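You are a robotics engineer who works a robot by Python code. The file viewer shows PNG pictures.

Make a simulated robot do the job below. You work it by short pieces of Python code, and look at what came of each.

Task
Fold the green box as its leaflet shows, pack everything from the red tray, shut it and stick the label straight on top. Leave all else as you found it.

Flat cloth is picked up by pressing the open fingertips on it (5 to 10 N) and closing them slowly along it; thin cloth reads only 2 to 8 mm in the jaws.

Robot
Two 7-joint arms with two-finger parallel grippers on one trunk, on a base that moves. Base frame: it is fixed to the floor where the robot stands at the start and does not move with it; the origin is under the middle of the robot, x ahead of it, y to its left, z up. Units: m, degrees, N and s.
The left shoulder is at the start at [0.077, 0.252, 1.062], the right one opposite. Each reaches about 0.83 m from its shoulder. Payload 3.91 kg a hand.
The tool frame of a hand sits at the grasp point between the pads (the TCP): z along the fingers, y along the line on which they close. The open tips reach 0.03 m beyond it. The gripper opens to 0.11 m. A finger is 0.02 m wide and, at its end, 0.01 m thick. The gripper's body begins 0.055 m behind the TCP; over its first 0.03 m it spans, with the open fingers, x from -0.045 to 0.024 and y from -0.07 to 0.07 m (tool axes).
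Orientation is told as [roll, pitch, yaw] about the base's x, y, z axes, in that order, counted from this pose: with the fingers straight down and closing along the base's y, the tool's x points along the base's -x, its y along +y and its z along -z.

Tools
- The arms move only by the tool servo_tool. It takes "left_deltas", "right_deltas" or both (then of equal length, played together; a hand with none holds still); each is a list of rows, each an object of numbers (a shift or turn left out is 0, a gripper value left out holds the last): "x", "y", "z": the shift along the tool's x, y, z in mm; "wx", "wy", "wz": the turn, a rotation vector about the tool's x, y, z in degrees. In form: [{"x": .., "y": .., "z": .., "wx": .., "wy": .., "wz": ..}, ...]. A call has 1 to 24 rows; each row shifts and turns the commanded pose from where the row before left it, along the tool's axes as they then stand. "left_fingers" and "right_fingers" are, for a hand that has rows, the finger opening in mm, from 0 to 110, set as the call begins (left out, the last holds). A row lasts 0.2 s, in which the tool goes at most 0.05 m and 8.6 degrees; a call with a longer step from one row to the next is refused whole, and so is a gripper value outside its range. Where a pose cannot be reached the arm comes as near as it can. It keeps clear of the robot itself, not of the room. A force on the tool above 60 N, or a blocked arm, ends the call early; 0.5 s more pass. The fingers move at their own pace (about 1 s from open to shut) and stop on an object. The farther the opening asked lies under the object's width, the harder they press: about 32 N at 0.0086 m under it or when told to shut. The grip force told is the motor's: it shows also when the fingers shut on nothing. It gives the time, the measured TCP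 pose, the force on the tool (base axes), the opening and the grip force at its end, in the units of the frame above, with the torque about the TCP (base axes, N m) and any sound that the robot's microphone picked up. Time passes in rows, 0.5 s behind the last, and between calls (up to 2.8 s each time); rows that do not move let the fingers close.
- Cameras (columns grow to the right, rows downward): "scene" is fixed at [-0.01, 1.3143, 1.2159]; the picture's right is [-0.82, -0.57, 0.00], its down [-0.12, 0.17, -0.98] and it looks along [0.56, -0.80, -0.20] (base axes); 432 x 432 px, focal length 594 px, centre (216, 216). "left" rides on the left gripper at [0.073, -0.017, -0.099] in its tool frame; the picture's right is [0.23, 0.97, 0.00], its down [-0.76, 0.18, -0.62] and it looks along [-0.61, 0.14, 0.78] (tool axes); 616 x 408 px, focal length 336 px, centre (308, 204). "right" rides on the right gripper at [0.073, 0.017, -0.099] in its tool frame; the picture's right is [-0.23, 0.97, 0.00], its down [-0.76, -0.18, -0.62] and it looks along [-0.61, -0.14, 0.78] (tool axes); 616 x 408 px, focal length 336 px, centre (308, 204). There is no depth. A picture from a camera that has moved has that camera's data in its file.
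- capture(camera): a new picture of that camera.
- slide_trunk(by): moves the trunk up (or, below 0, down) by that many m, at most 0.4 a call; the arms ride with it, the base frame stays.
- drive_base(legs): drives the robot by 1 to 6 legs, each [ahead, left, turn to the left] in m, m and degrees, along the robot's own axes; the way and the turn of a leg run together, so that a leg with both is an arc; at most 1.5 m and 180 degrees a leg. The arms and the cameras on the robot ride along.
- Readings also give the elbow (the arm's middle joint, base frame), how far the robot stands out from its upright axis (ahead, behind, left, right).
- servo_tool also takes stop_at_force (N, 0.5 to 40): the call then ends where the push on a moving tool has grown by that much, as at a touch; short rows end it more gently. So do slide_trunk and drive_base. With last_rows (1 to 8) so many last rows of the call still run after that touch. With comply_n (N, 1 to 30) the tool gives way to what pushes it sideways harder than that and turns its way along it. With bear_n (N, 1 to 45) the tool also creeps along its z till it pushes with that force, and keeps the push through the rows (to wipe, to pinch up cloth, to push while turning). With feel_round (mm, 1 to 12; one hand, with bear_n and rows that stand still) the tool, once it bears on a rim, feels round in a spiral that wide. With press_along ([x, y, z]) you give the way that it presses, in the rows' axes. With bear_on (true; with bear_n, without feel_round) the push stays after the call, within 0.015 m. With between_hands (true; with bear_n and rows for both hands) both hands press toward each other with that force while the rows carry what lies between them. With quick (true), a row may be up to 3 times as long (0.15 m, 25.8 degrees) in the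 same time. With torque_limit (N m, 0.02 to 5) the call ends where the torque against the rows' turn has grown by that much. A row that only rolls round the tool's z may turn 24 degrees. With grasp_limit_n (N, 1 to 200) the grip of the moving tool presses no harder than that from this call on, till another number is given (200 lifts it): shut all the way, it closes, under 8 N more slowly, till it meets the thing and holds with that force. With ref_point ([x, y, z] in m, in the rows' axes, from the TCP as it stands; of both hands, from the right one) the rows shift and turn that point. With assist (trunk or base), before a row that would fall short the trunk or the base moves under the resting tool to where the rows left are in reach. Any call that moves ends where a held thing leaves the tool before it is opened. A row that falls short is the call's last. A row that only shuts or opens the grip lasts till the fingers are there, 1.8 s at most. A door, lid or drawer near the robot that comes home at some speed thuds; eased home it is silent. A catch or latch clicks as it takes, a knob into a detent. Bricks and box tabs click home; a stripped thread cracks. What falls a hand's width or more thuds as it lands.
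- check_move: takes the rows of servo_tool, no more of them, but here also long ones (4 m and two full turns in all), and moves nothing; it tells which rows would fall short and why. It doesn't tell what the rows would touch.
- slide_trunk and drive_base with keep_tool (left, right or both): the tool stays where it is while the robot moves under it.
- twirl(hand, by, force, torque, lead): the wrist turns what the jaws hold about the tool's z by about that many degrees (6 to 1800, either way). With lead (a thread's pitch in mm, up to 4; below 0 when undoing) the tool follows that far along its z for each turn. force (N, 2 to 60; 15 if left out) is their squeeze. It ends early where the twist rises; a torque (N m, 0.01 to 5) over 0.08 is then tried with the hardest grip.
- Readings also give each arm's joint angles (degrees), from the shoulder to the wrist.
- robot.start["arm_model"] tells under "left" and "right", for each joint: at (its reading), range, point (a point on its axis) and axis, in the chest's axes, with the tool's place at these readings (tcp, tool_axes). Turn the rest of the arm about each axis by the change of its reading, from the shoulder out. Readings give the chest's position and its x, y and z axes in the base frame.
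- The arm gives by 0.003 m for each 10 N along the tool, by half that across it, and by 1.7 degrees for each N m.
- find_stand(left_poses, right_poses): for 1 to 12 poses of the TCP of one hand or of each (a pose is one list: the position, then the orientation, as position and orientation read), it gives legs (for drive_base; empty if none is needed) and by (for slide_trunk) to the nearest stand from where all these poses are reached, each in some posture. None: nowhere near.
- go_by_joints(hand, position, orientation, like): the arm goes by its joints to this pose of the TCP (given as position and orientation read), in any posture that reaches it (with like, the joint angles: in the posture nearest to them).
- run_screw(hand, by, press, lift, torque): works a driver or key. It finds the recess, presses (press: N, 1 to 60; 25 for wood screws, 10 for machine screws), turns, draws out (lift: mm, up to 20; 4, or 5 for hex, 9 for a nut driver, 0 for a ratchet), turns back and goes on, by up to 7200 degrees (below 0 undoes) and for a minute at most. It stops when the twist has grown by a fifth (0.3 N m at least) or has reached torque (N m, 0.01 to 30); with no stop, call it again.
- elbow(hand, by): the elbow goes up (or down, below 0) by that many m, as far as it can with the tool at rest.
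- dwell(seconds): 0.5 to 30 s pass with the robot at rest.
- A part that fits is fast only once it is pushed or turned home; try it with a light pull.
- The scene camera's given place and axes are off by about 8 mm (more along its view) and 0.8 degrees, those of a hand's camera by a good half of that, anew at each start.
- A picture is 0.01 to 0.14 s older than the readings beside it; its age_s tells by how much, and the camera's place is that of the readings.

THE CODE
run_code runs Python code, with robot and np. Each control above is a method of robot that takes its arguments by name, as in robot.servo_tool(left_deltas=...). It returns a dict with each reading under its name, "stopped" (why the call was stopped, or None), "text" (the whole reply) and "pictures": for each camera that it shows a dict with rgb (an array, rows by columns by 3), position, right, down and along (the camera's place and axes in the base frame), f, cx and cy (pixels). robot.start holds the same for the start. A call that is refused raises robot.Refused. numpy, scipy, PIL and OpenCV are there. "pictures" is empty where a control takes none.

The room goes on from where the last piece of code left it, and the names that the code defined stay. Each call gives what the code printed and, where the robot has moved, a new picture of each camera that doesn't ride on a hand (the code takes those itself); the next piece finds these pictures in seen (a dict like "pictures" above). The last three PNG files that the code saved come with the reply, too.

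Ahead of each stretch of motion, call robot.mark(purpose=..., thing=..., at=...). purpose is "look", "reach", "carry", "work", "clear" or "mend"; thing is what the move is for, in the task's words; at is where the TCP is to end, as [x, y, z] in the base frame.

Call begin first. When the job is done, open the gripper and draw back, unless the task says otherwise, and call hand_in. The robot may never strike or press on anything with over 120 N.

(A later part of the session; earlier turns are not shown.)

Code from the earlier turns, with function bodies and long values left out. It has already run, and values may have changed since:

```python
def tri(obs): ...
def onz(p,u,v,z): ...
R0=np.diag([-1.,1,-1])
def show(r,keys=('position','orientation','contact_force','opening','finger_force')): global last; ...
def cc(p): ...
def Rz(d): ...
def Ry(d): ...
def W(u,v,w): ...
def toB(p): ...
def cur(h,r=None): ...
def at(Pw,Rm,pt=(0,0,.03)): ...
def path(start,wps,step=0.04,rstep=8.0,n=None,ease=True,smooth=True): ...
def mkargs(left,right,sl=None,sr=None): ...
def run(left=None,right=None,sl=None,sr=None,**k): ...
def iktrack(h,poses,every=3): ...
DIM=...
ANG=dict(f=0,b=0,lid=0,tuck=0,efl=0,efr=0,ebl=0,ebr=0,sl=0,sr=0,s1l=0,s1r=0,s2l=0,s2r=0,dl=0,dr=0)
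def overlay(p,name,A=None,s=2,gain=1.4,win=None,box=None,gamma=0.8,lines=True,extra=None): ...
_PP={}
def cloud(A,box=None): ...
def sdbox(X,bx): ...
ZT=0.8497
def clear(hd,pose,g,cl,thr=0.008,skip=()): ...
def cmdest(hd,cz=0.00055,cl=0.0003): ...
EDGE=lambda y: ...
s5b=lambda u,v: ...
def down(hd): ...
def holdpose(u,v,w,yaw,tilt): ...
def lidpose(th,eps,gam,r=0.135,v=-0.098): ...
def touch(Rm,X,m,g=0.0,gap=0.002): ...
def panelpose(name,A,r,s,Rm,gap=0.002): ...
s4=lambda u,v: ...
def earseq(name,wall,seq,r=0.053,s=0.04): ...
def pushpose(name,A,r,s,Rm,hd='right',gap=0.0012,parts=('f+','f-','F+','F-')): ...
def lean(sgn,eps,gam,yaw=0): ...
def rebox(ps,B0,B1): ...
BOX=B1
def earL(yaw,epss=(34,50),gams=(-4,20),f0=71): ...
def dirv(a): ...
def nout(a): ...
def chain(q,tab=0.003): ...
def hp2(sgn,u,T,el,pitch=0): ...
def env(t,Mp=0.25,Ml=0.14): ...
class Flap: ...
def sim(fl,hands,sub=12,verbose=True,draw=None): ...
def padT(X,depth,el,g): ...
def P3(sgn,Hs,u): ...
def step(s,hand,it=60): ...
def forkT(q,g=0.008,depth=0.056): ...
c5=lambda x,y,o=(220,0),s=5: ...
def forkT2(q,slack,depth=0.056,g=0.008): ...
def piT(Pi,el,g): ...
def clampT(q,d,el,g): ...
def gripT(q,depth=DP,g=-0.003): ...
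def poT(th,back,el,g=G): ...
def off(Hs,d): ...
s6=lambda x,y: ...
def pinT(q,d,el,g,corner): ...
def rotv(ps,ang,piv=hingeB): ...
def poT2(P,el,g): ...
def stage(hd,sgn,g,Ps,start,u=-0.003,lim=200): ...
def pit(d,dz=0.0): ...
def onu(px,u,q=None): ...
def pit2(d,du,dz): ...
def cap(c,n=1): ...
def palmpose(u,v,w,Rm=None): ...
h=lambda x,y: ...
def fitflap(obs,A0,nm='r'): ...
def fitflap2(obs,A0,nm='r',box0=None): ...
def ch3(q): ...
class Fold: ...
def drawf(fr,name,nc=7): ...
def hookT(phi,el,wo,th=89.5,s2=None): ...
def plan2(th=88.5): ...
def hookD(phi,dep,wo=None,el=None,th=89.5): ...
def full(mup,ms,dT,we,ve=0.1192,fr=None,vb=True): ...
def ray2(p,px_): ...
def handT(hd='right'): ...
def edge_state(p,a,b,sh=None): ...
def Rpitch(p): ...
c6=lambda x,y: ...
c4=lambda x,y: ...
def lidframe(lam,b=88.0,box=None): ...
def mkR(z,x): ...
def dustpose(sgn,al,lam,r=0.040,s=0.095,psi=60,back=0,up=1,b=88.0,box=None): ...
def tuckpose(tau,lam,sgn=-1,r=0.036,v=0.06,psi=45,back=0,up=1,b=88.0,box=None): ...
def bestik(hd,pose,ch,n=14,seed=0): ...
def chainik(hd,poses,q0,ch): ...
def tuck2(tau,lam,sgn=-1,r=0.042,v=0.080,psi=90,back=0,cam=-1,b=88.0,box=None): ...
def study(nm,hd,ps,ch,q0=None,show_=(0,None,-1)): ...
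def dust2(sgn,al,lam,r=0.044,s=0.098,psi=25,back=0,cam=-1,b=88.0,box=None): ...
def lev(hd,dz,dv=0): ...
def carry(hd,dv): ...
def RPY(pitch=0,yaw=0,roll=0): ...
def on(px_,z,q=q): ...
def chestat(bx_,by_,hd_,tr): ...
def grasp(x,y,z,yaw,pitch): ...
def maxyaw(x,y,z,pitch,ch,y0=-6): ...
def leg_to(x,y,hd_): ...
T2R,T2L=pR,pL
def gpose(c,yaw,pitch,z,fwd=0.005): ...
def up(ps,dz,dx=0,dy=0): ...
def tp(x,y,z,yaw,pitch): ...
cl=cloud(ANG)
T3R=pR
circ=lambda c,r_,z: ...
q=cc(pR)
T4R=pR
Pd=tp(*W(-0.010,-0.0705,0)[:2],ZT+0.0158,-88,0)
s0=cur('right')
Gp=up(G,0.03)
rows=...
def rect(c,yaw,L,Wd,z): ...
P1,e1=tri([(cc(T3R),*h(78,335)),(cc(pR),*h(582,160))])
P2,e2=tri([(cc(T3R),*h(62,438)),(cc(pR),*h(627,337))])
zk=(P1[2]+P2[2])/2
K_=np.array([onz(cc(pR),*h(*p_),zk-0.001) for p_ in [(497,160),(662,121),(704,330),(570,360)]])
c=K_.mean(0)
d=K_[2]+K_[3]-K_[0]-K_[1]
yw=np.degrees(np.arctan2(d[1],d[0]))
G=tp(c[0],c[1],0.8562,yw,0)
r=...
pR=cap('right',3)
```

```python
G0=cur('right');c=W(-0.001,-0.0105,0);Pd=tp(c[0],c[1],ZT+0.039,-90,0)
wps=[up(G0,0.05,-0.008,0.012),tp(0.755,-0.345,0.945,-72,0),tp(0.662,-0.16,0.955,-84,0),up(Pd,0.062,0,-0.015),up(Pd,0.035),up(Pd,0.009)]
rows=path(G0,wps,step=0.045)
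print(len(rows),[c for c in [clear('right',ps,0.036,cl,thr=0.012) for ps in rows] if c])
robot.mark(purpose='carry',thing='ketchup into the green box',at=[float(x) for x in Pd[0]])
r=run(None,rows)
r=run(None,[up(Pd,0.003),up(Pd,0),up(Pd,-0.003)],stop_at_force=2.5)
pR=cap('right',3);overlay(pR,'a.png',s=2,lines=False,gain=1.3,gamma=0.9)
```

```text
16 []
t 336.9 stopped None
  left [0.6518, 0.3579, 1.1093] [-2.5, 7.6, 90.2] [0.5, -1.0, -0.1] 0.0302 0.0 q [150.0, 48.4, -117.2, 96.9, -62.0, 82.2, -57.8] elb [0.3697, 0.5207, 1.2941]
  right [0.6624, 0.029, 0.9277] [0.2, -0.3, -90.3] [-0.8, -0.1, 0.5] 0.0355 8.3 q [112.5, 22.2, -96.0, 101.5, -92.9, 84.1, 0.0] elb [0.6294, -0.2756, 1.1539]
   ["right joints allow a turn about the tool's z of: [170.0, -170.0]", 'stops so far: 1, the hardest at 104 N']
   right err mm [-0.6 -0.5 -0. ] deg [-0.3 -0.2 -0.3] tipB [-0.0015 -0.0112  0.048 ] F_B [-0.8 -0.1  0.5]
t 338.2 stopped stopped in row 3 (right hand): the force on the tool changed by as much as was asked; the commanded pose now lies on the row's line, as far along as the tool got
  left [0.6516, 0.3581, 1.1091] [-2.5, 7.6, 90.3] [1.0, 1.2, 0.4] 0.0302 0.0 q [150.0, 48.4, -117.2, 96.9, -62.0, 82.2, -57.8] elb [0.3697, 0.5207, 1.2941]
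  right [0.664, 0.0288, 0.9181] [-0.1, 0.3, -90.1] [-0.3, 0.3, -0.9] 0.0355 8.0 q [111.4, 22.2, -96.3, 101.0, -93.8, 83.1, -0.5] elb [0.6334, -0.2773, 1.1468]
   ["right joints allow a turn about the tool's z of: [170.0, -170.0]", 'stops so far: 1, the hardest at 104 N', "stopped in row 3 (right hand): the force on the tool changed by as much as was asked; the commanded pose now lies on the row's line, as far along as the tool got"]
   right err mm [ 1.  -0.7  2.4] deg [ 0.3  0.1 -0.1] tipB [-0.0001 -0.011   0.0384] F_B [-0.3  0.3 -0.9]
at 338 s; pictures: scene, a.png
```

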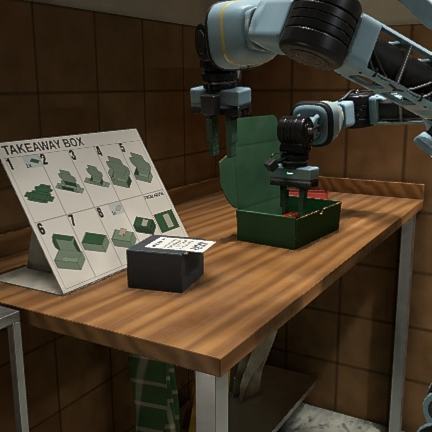

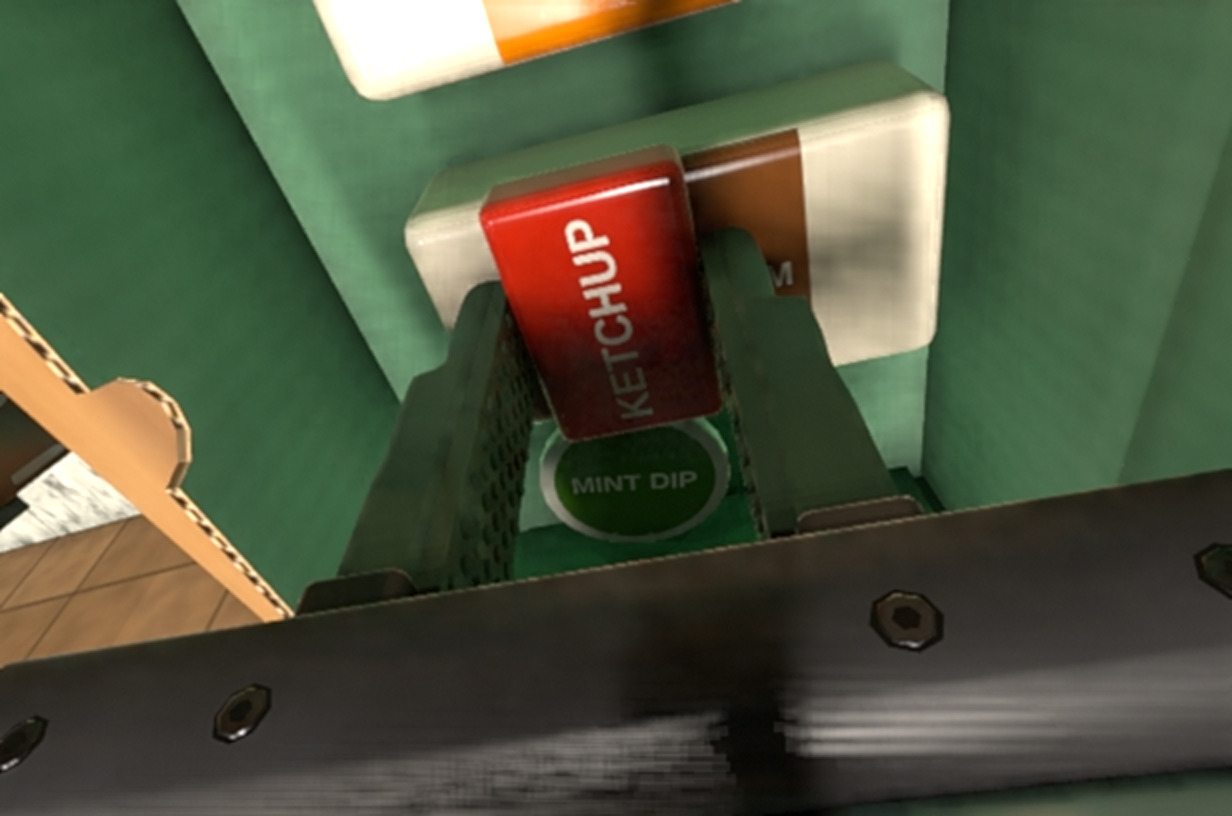

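```python
r=run(None,[cur('right')],right_fingers=48)
def tq(x,y,z,yaw,pitch): return at([x,y,z],Rz(yaw)@Ry(-pitch)@Rz(180)@R0)
s0=cur('right');G=tq(1.003,-0.370,0.8605,18,35);Gp=up(G,0.03,-0.006,-0.002)
mid=lambda x,y,z,yw,p_:at([x,y,z],Rz(18)@Ry(-p_)@Rz(yw-18)@R0)
rows=path(s0,[up(s0,0.05,-0.001),mid(0.665,-0.13,0.958,-103,3),mid(0.73,-0.27,0.965,-122,12),mid(0.89,-0.37,0.94,-148,27),Gp],step=0.045)
print(len(rows),[c for c in [clear('right',ps,0.078,cl,thr=0.012) for ps in rows] if c]);iktrack('right',rows+[G],3);print(robot.check_move(**mkargs(None,rows+[G]))['text'])
```

```text
t 339.0 stopped None
  left [0.6517, 0.3581, 1.1092] [-2.5, 7.6, 90.3] [0.0, 0.0, 0.1] 0.0302 0.0 q [150.0, 48.4, -117.2, 96.9, -62.0, 82.2, -57.8] elb [0.3697, 0.5207, 1.2941]
  right [0.6637, 0.0292, 0.918] [0.0, 0.3, -89.8] [0.3, 0.0, 0.7] 0.0485 0.0 q [111.4, 22.2, -96.3, 101.0, -93.8, 83.1, -0.7] elb [0.6334, -0.2773, 1.1468]
   ["right joints allow a turn about the tool's z of: [170.0, -170.0]", 'stops so far: 1, the hardest at 104 N']
   right err mm [-0.3  0.4 -0.1] deg [ 0.  -0.1  0.3] tipB [-0.0003 -0.0106  0.0383] F_B [0.3 0.  0.7]
19 []
0 [113.  23. -95. 102. -92.  85.  -1.] 0.0 0.0 [ 0.63 -0.28  1.16]
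3 [117.  33. -93. 111. -89.  88.   4.] 0.0 0.0 [ 0.62 -0.34  1.18]
6 [119.  57. -92. 123. -91.  87.   3.] 0.0 0.0 [ 0.55 -0.46  1.18]
9 [118.  71. -92. 117. -95.  82.  -3.] 0.0 0.0 [ 0.49 -0.51  1.17]
12 [115.  74. -92. 100. -95.  70.  -7.] 0.0 0.0 [ 0.47 -0.52  1.17]
15 [110.  65. -91.  77. -93.  57.  -7.] 0.0 0.0 [ 0.52 -0.49  1.15]
18 [103.  49. -86.  47. -84.  47. -14.] 0.0 0.0 [ 0.57 -0.42  1.12]
19 [ 99.  46. -85.  40. -82.  45. -18.] 0.0 0.0 [ 0.58 -0.4   1.1 ]
every row is in reach
at 339 s; pictures: scene
```

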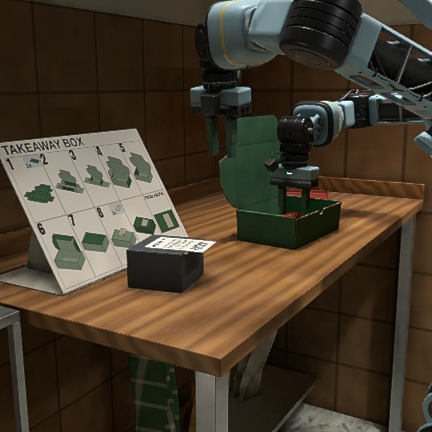

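```python
rows=path(s0,[up(s0,0.05,-0.001),mid(0.665,-0.13,0.958,-103,3),mid(0.735,-0.258,0.965,-122,12),mid(0.89,-0.345,0.94,-148,27),Gp],step=0.045)
print([c for c in [clear('right',ps,0.078,cl,thr=0.012) for ps in rows] if c])
robot.mark(purpose='reach',thing='hand wipe on the red tray',at=[float(x) for x in G[0]])
r=run(None,rows,right_fingers=79)
pR=cap('right',4)
overlay(pR,'a.png',s=2,lines=False,gain=1.3,gamma=0.9,extra=[rect((1.0,-0.3708),-72.5,0.067,0.043,0.863)])
```

```text
[]
t 343.2 stopped None
  left [0.6517, 0.358, 1.1093] [-2.5, 7.6, 90.2] [-0.3, 0.4, -0.4] 0.0302 0.0 q [150.3, 48.4, -117.1, 96.9, -61.9, 82.5, -57.7] elb [0.3682, 0.523, 1.2939]
  right [0.9804, -0.3772, 0.9157] [0.2, 34.9, -162.2] [0.0, -1.1, -0.3] 0.0797 0.1 q [103.0, 49.9, -86.3, 48.4, -85.2, 47.2, -12.4] elb [0.5716, -0.423, 1.1163]
   ["right joints allow a turn about the tool's z of: [180.0, -160.0]", 'stops so far: 1, the hardest at 104 N']
   right err mm [-0.2  0.1  0.6] deg [-0.2  0.  -0.3] tipB [ 0.3328 -0.4121  0.0414] F_B [ 0.  -1.1 -0.3]
at 343 s; pictures: scene, a.png
```

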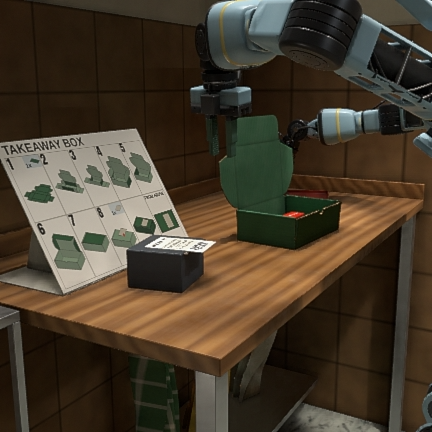

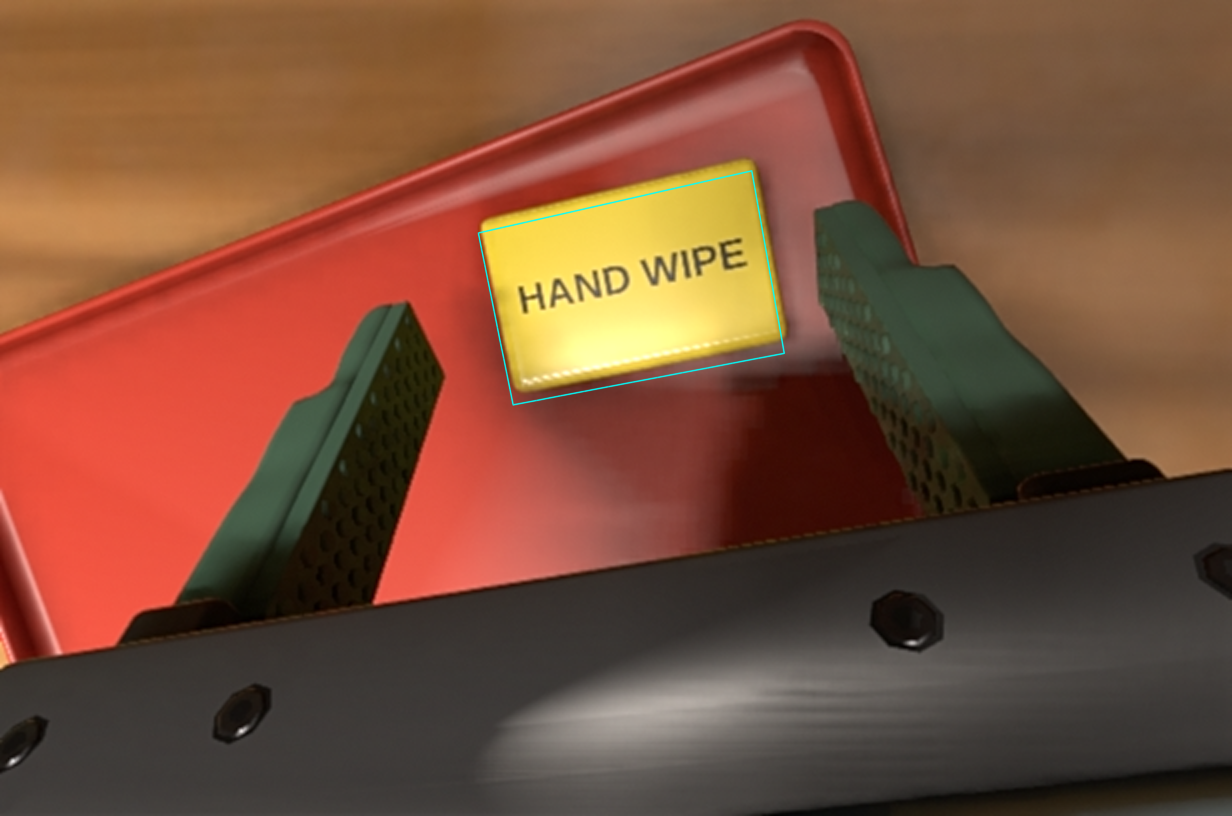

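```python
pa=[(482,221),(754,159),(786,335),(516,392)];pb=[(426,246),(304,290),(242,222),(368,173)]
K_=np.array([tri([(cc(pR),*h(*a)),(cc(T2R),*h(*b))])[0] for a,b in zip(pa,pb)]);print(np.round(K_,4))
K2=np.array([onz(cc(pR),*h(*p_),0.861) for p_ in pa]);c=K2.mean(0);print(c,np.linalg.norm(K2[0]-K2[1]))
d=K2[0]+K2[1]-K2[2]-K2[3];yw=np.degrees(np.arctan2(d[1],d[0]));d=d/np.linalg.norm(d);print(yw)
G=tq(c[0]+0.006*d[0],c[1]+0.006*d[1],0.8592,yw,35)
r=run(None,[up(G,0.016,-0.002),up(G,0.005)])
r=run(None,[up(G,0.002),G],stop_at_force=2.5)
r=run(None,[cur('right')],right_fingers=45,grasp_limit_n=8)
if r['right_finger_force']<4: r=robot.dwell(seconds=0.8);show(r)
pR=cap('right',3);overlay(pR,'a.png',s=2,lines=False,gain=1.3,gamma=0.9)
```

```text
[[ 1.0133 -0.3327  0.8607]
 [ 1.0323 -0.3972  0.8638]
 [ 0.9936 -0.4103  0.8582]
 [ 0.972  -0.3459  0.8611]]
[ 1.0036 -0.3707  0.861 ] 0.06727379519945535
17.520544690416457
t 344.1 stopped None
  left [0.6516, 0.358, 1.1093] [-2.5, 7.6, 90.2] [0.2, -0.6, 1.0] 0.0302 0.1 q [150.3, 48.4, -117.1, 96.9, -61.9, 82.5, -57.7] elb [0.3682, 0.523, 1.2939]
  right [0.9924, -0.3718, 0.8898] [0.3, 34.9, -162.1] [-0.7, -0.2, -0.5] 0.0797 0.1 q [100.3, 44.4, -84.5, 38.8, -82.5, 45.8, -18.4] elb [0.589, -0.3975, 1.1012]
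   ["right joints allow a turn about the tool's z of: [190.0, -150.0]", 'stops so far: 1, the hardest at 104 N']
   right err mm [-0.5  2.3  1. ] deg [-0.3  0.   0.2] tipB [ 0.3448 -0.4067  0.0155] F_B [-0.7 -0.2 -0.5]
t 345.0 stopped None
  left [0.6515, 0.3582, 1.1092] [-2.5, 7.6, 90.2] [-1.0, -0.2, 0.7] 0.0302 0.1 q [150.3, 48.4, -117.1, 96.9, -61.9, 82.4, -57.7] elb [0.3682, 0.523, 1.2939]
  right [0.9942, -0.3755, 0.8843] [-0.4, 35.2, -162.6] [-0.7, 0.3, 1.7] 0.0797 0.9 q [99.4, 43.4, -83.3, 36.1, -80.9, 45.6, -21.2] elb [0.5871, -0.3918, 1.0962]
   ["right joints allow a turn about the tool's z of: [190.0, -150.0]", 'stops so far: 1, the hardest at 104 N']
   right err mm [ 1.3 -1.4  0.5] deg [ 0.4 -0.1  0.1] tipB [ 0.3466 -0.4101  0.0101] F_B [-0.7  0.3  1.7]
t 345.9 stopped None
  left [0.6515, 0.3581, 1.1091] [-2.5, 7.6, 90.2] [-0.2, 0.4, -0.2] 0.0302 0.1 q [150.3, 48.4, -117.1, 96.9, -61.9, 82.4, -57.7] elb [0.3682, 0.523, 1.2939]
  right [0.9937, -0.3755, 0.8842] [-0.1, 35.2, -162.4] [0.2, -0.9, 2.7] 0.0695 6.4 q [99.5, 43.6, -83.6, 36.5, -81.3, 45.6, -20.6] elb [0.5885, -0.3946, 1.0975]
   ["right joints allow a turn about the tool's z of: [190.0, -150.0]", 'stops so far: 1, the hardest at 104 N']
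   right err mm [-0.5  0.  -0.1] deg [-0.2 -0.1  0. ] tipB [ 0.3462 -0.4102  0.01  ] F_B [ 0.2 -0.9  2.7]
at 346 s; pictures: scene, a.png
```

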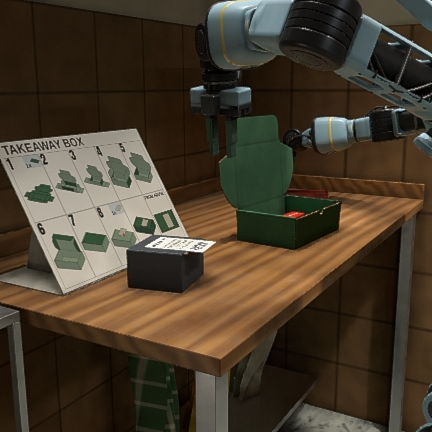

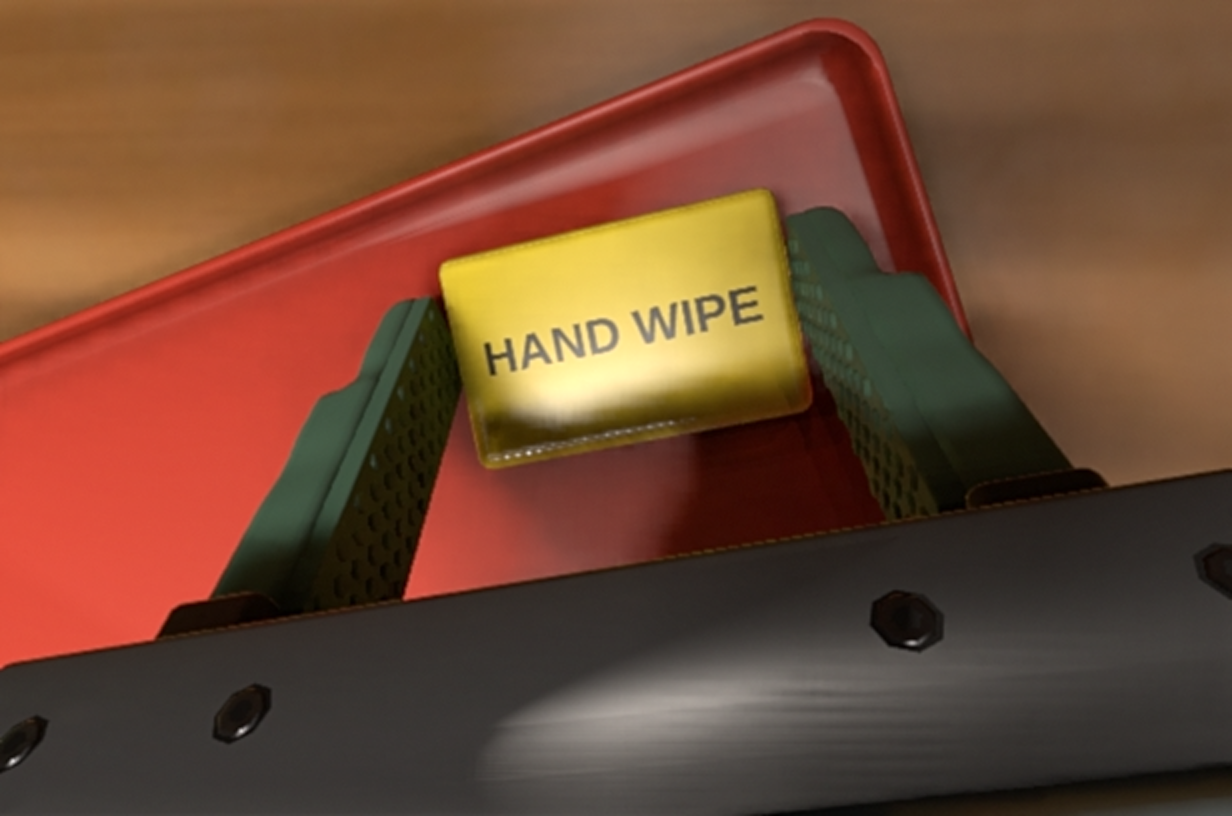

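```python
G0=cur('right');c=W(0.039,0.060,0);Pd=tq(c[0],c[1],ZT+0.0428,0,35)
wps=[up(G0,0.05,-0.03,0.005),tq(0.83,-0.31,0.955,14,35),tq(0.70,-0.21,0.968,8,35),tq(0.685,-0.04,0.968,3,35),up(Pd,0.055,-0.006,-0.012),up(Pd,0.03),up(Pd,0.009)]
rows=path(G0,wps,step=0.045)
print(len(rows),[c for c in [clear('right',ps,0.07,cl,thr=0.008) for ps in rows] if c]);iktrack('right',rows,4);ck=robot.check_move(**mkargs(None,rows))['text'];print(ck)
assert ck.startswith('every')
robot.mark(purpose='carry',thing='hand wipe into the green box',at=[float(x) for x in Pd[0]])
r=run(None,rows,sr=cmdest('right'))
pR=cap('right',3);overlay(pR,'a.png',s=2,lines=True,gain=1.3,gamma=0.9)
```

```text
18 [['F-/s1l 4', 'F-/s2l 4']]
0 [102.  48. -85.  46. -85.  46. -14.] 0.0 0.0 [ 0.58 -0.42  1.11]
4 [ 109.   74.  -88.  102. -109.   55.   29.] 0.0 0.0 [ 0.47 -0.52  1.15]
8 [ 109.   76.  -88.  139. -125.   75.   69.] 0.0 0.0 [ 0.46 -0.53  1.15]
12 [ 110.   39.  -88.  133. -128.   97.   98.] 0.0 0.0 [ 0.61 -0.37  1.14]
16 [ 106.   10.  -92.  105. -132.   98.  103.] 0.0 0.0 [ 0.63 -0.2   1.11]
17 [ 105.   10.  -94.  104. -134.   96.  104.] 0.0 0.0 [ 0.63 -0.2   1.1 ]
every row is in reach
t 350.0 stopped None
  left [0.6516, 0.3577, 1.1095] [-2.6, 7.6, 90.2] [0.4, -0.7, -0.6] 0.0302 0.0 q [150.0, 48.4, -117.2, 96.9, -62.0, 82.2, -57.8] elb [0.3681, 0.5242, 1.2952]
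  right [0.6861, 0.101, 0.9291] [-0.3, 34.7, 179.7] [-0.3, -0.5, 0.2] 0.0694 6.1 q [106.1, 9.7, -95.4, 103.7, -132.8, 94.6, 105.1] elb [0.6314, -0.2022, 1.113]
   ["right joints allow a turn about the tool's z of: [90.0, -300.0]", 'stops so far: 1, the hardest at 104 N']
   right err mm [0.3 1.  3. ] deg [ 0.2  0.3 -0.1] tipB [0.0392 0.0611 0.0547] F_B [-0.3 -0.5  0.2]
at 350 s; pictures: scene, a.png
```

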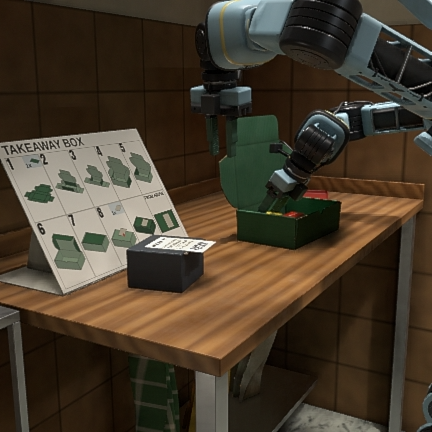

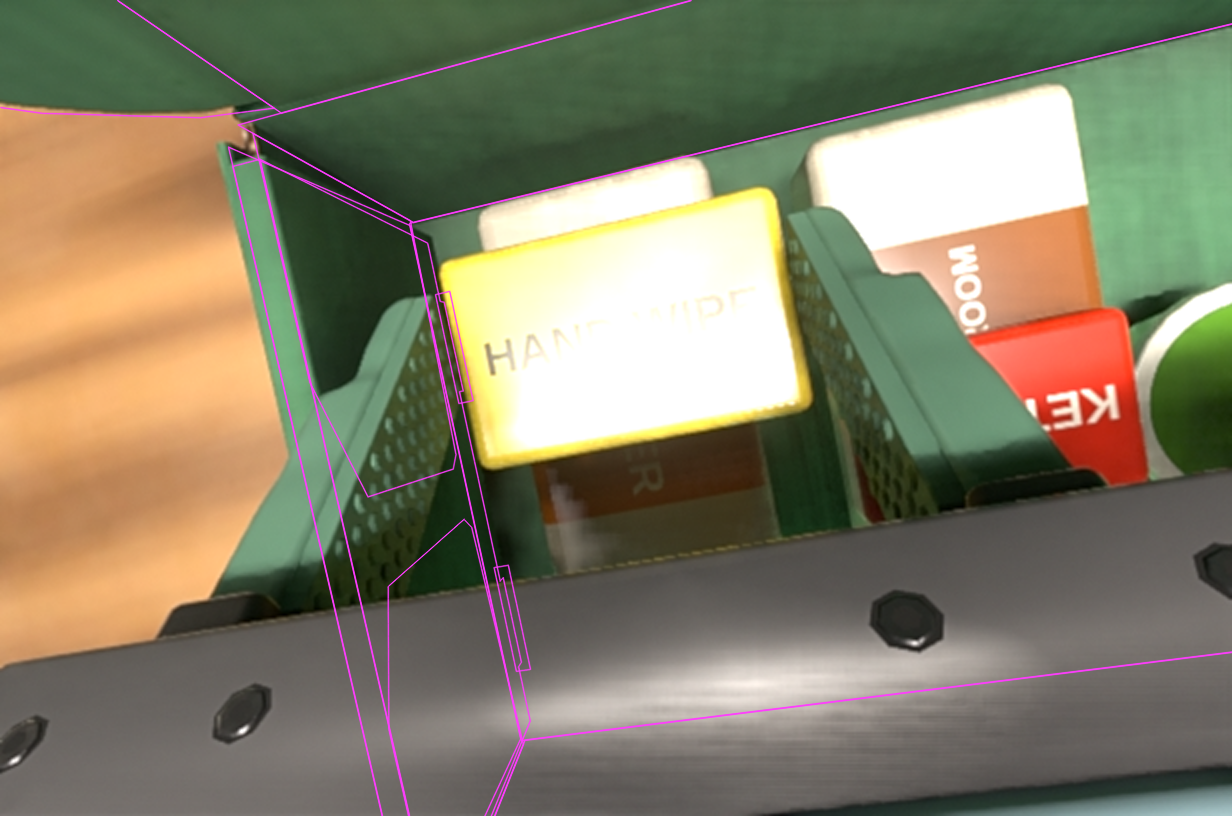

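```python
T5R=pR
Pd=up(Pd,0,0,-0.0015)
r=run(None,[up(Pd,0.005),up(Pd,0.001),up(Pd,-0.002)],stop_at_force=2.5)
r=run(None,[cur('right')],right_fingers=76)
pR=cap('right',3);overlay(pR,'a.png',s=2,lines=False,gain=1.0,gamma=0.9)
```

```text
t 351.3 stopped stopped in row 3 (right hand): the force on the tool changed by as much as was asked; the commanded pose now lies on the row's line, as far along as the tool got
  left [0.6516, 0.3581, 1.1091] [-2.5, 7.6, 90.3] [-0.1, -0.2, 0.3] 0.0302 0.1 q [150.0, 48.4, -117.2, 96.9, -62.0, 82.2, -57.8] elb [0.3681, 0.5242, 1.2952]
  right [0.6874, 0.0988, 0.918] [0.3, 35.0, -179.9] [-0.2, -0.4, -0.1] 0.0695 6.7 q [105.1, 9.8, -96.5, 103.4, -134.2, 94.0, 105.3] elb [0.6271, -0.2024, 1.1082]
   ["right joints allow a turn about the tool's z of: [90.0, -280.0]", 'stops so far: 1, the hardest at 104 N', "stopped in row 3 (right hand): the force on the tool changed by as much as was asked; the commanded pose now lies on the row's line, as far along as the tool got"]
   right err mm [1.6 0.3 2.9] deg [-0.2 -0.  -0.1] tipB [0.0406 0.0587 0.0437] F_B [-0.2 -0.4 -0.1]
t 351.9 stopped None
  left [0.6517, 0.358, 1.1092] [-2.5, 7.6, 90.3] [0.7, 0.6, -1.0] 0.0302 0.0 q [150.0, 48.4, -117.2, 96.9, -62.0, 82.2, -57.8] elb [0.3681, 0.5242, 1.2952]
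  right [0.6874, 0.0987, 0.9179] [0.3, 35.0, -179.9] [-0.3, -0.4, 0.7] 0.0764 0.0 q [105.1, 9.8, -96.5, 103.4, -134.2, 94.0, 105.3] elb [0.6277, -0.2017, 1.1076]
   ["right joints allow a turn about the tool's z of: [90.0, -280.0]", 'stops so far: 1, the hardest at 104 N']
   right err mm [ 0.  -0.1 -0.1] deg [0. 0. 0.] tipB [0.0406 0.0586 0.0436] F_B [-0.3 -0.4  0.7]
at 352 s; pictures: scene, a.png
```

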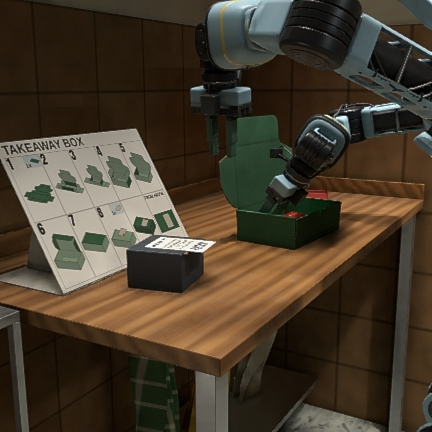

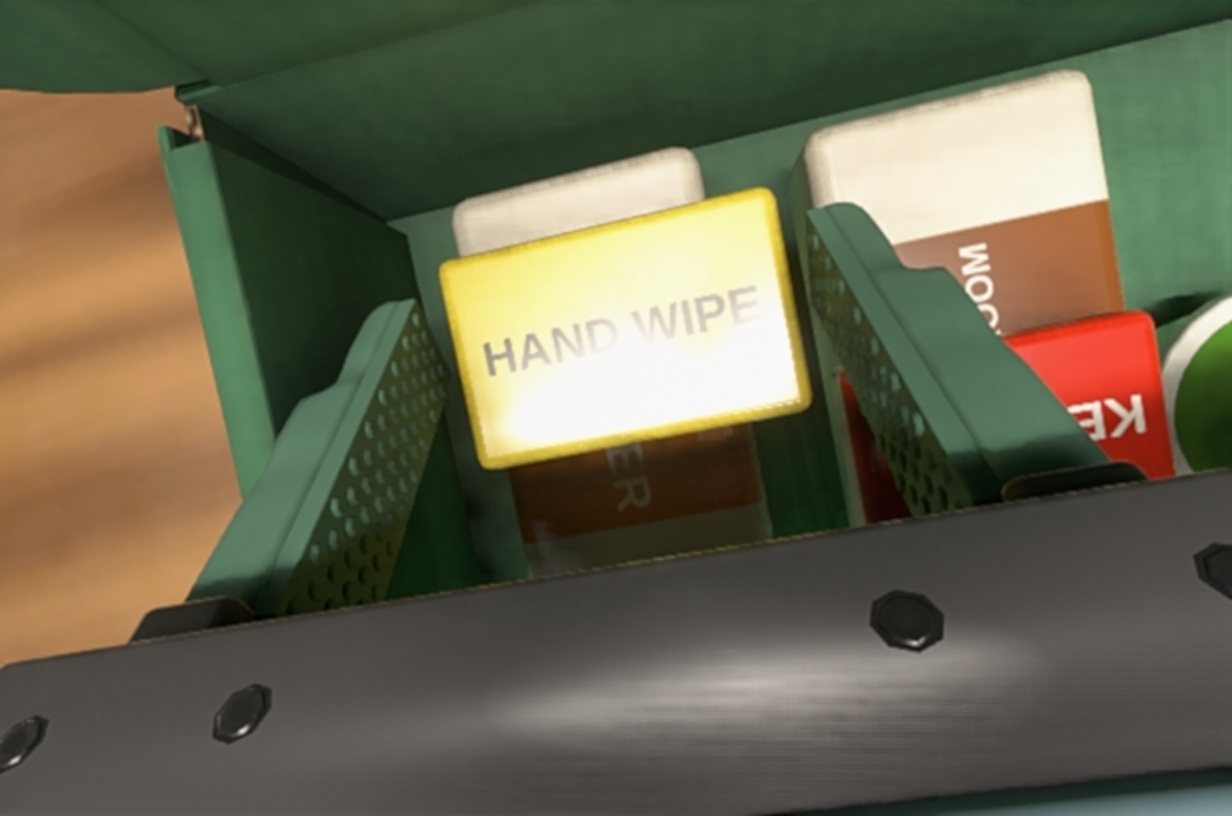

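```python
DIM.update(b=0.1222,Ho=0.0725,br=0.0068,Hi=0.0703,be=0.1190);_PP.clear()
ANG.update(sl=90,sr=90,s1l=90,s2l=90,s1r=90,s2r=90,efl=90,efr=90,ebl=90,ebr=90,f=87,b=87,lid=-2,tuck=0,dl=0,dr=0)
pS=cap('scene',8)
overlay(pS,'a.png',s=7,win=(210,105,350,255),lines=False,gain=1.6,gamma=0.7)
overlay(T4R,'b.png',s=2,gain=1.5,gamma=0.8);overlay(pR,'c.png',s=2,gain=1.2,gamma=0.8)
```

```text
at 352 s; pictures: a.png, b.png, c.png
```

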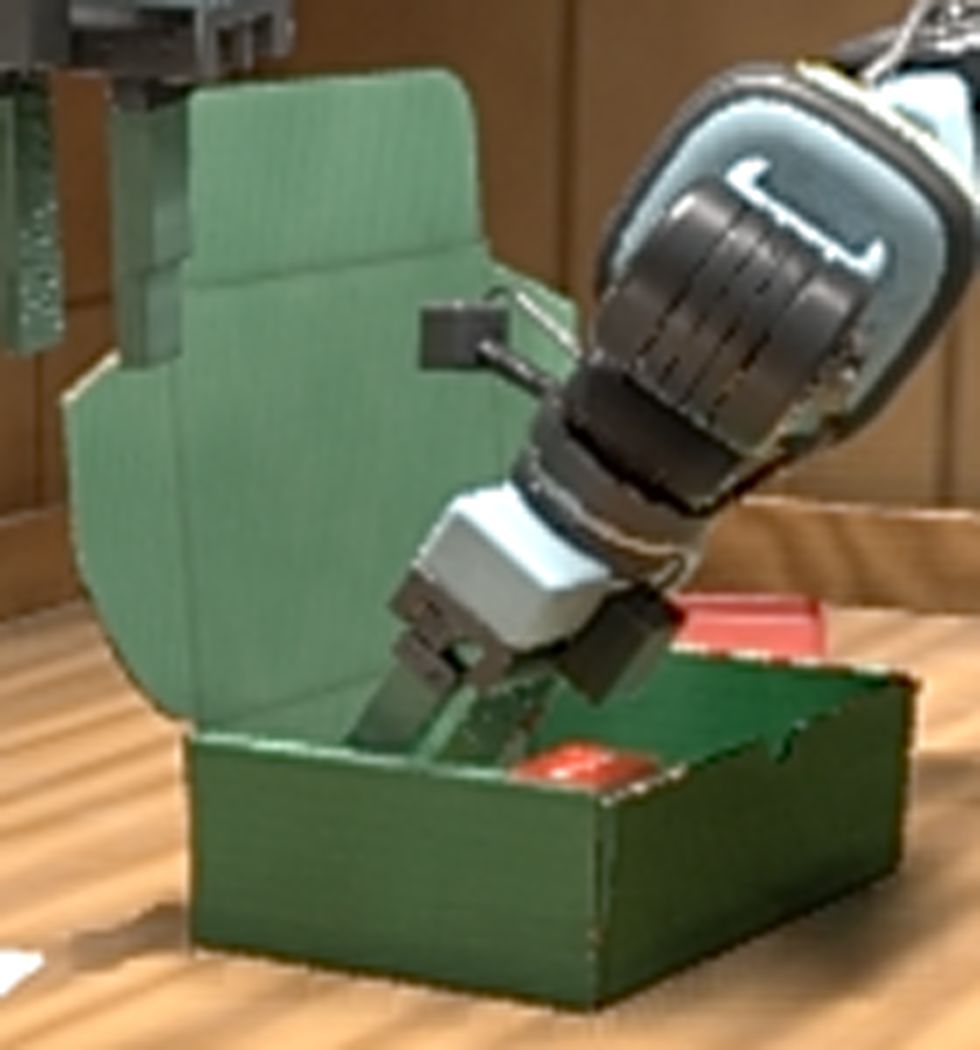

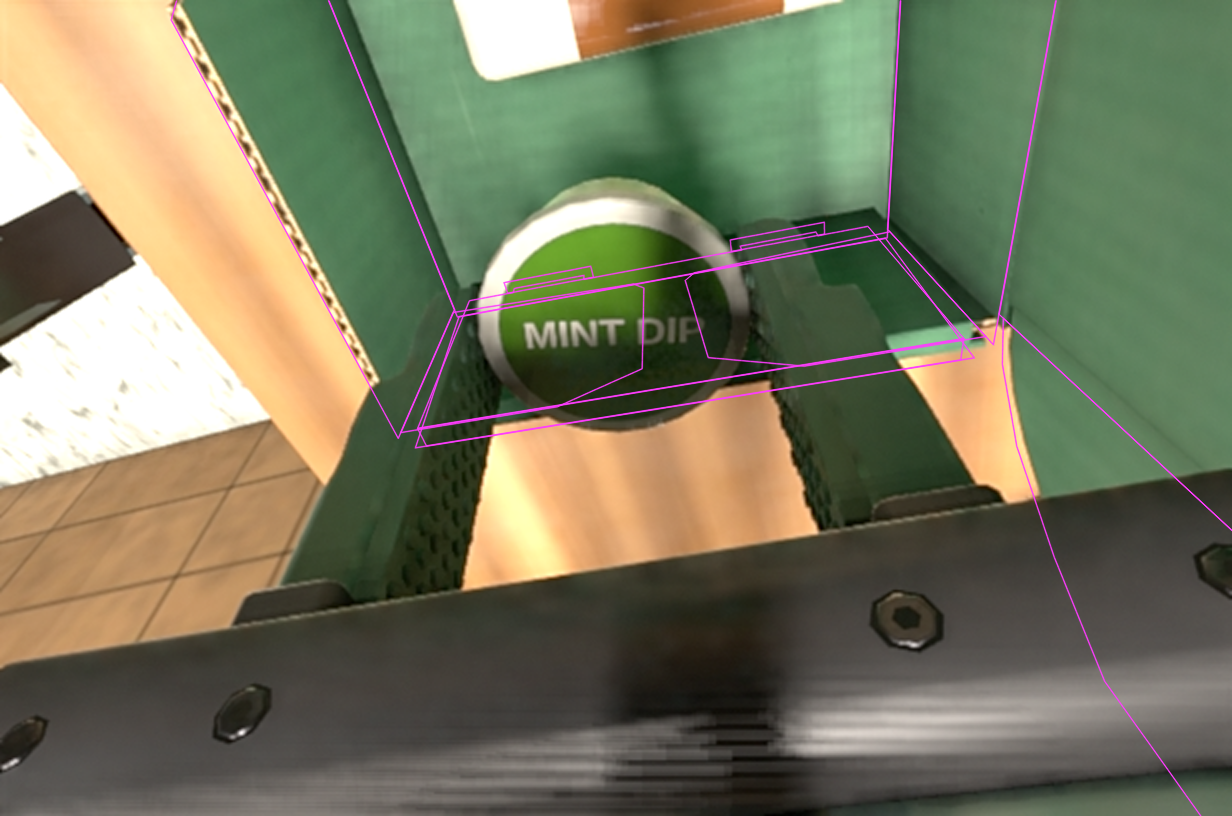

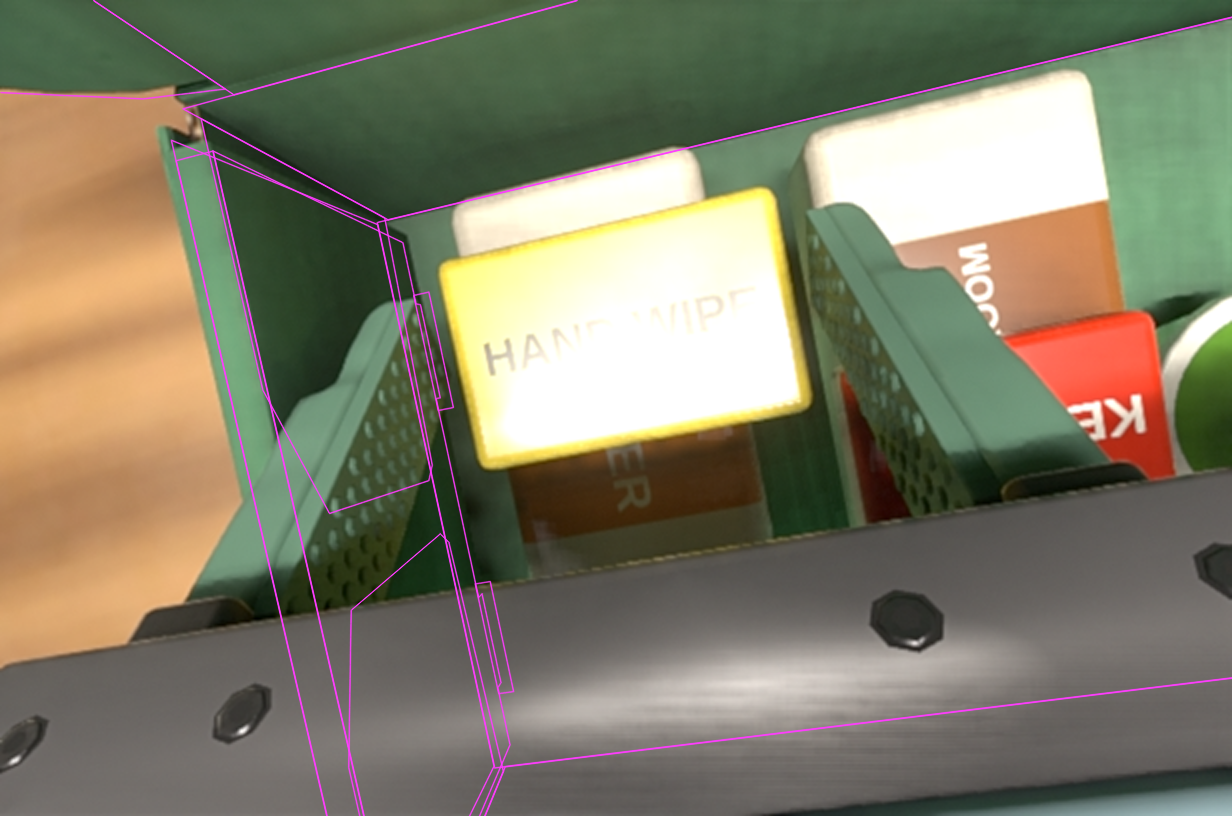

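```python
BOX[:3]=[0.665,0.042,0.0]
s0=cur('right');rows=path(s0,[up(s0,0.045,-0.018),(s0[0]+[-0.035,-0.03,0.11],Rz(6)@Ry(6)@s0[1])],step=0.04)
cl=cloud(ANG);print(len(rows),[c for c in [clear('right',ps,0.076,cl,thr=0.004) for ps in rows] if c])
robot.mark(purpose='clear',thing='hand wipe in the green box',at=[float(x) for x in rows[-1][0]])
r=run(None,rows)
pR=cap('right',4);T6R=pR;overlay(pR,'a.png',s=2,gain=1.2,gamma=0.8)
leg=leg_to(0.146,0.042,0.0);print(leg)
robot.mark(purpose='reach',thing='dust flaps of the lid of the green box',at=[0.75,-0.12,1.055])
r=robot.drive_base(legs=[leg]);show(r);print(r['robot x, y, heading'],r['chest position'])
pR=cap('right',4);T7R=pR;pS=cap('scene',8);overlay(pR,'b.png',s=2,gain=1.2,gamma=0.8);overlay(pS,'c.png',s=6,win=(200,100,360,260),gain=1.6,gamma=0.7)
```

```text
5 []
t 353.4 stopped None
  left [0.6518, 0.3582, 1.1089] [-2.5, 7.6, 90.3] [0.3, 0.0, 0.4] 0.0302 0.1 q [150.0, 48.4, -117.3, 96.9, -62.0, 82.2, -57.8] elb [0.3681, 0.5242, 1.2952]
  right [0.6505, 0.0659, 1.026] [0.0, 29.2, -174.1] [0.7, 0.4, -0.4] 0.0764 0.1 q [116.2, 16.4, -87.2, 115.9, -115.3, 98.7, 101.2] elb [0.6343, -0.2415, 1.1768]
   ["right joints allow a turn about the tool's z of: [80.0, -280.0]", 'stops so far: 1, the hardest at 104 N']
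   right err mm [-1.9 -2.8 -1.9] deg [ 0.3 -0.2 -0.1] tipB [0.0001 0.0254 0.1501] F_B [ 0.7  0.4 -0.4]
[-0.05056934088856499, 0.0450268504050546, -10.2]
t 354.9 stopped None
  left [0.6498, 0.3156, 1.1088] [-2.4, 7.6, 80.2] [0.2, 0.7, 0.3] 0.0302 0.1 q [150.0, 48.4, -117.3, 96.9, -62.0, 82.2, -57.8] elb [0.4013, 0.5261, 1.2966]
  right [0.5978, 0.0292, 1.0248] [0.1, 29.4, 176.0] [-0.1, -0.2, -0.2] 0.0764 0.1 q [116.2, 16.4, -87.2, 115.9, -115.3, 98.8, 101.2] elb [0.5287, -0.2723, 1.1781]
   ['stops so far: 1, the hardest at 104 N']
[0.1403, 0.0436, 0.4] [0.182, 0.0426, 1.1731]
at 355 s; pictures: scene, a.png, b.png, c.png
```

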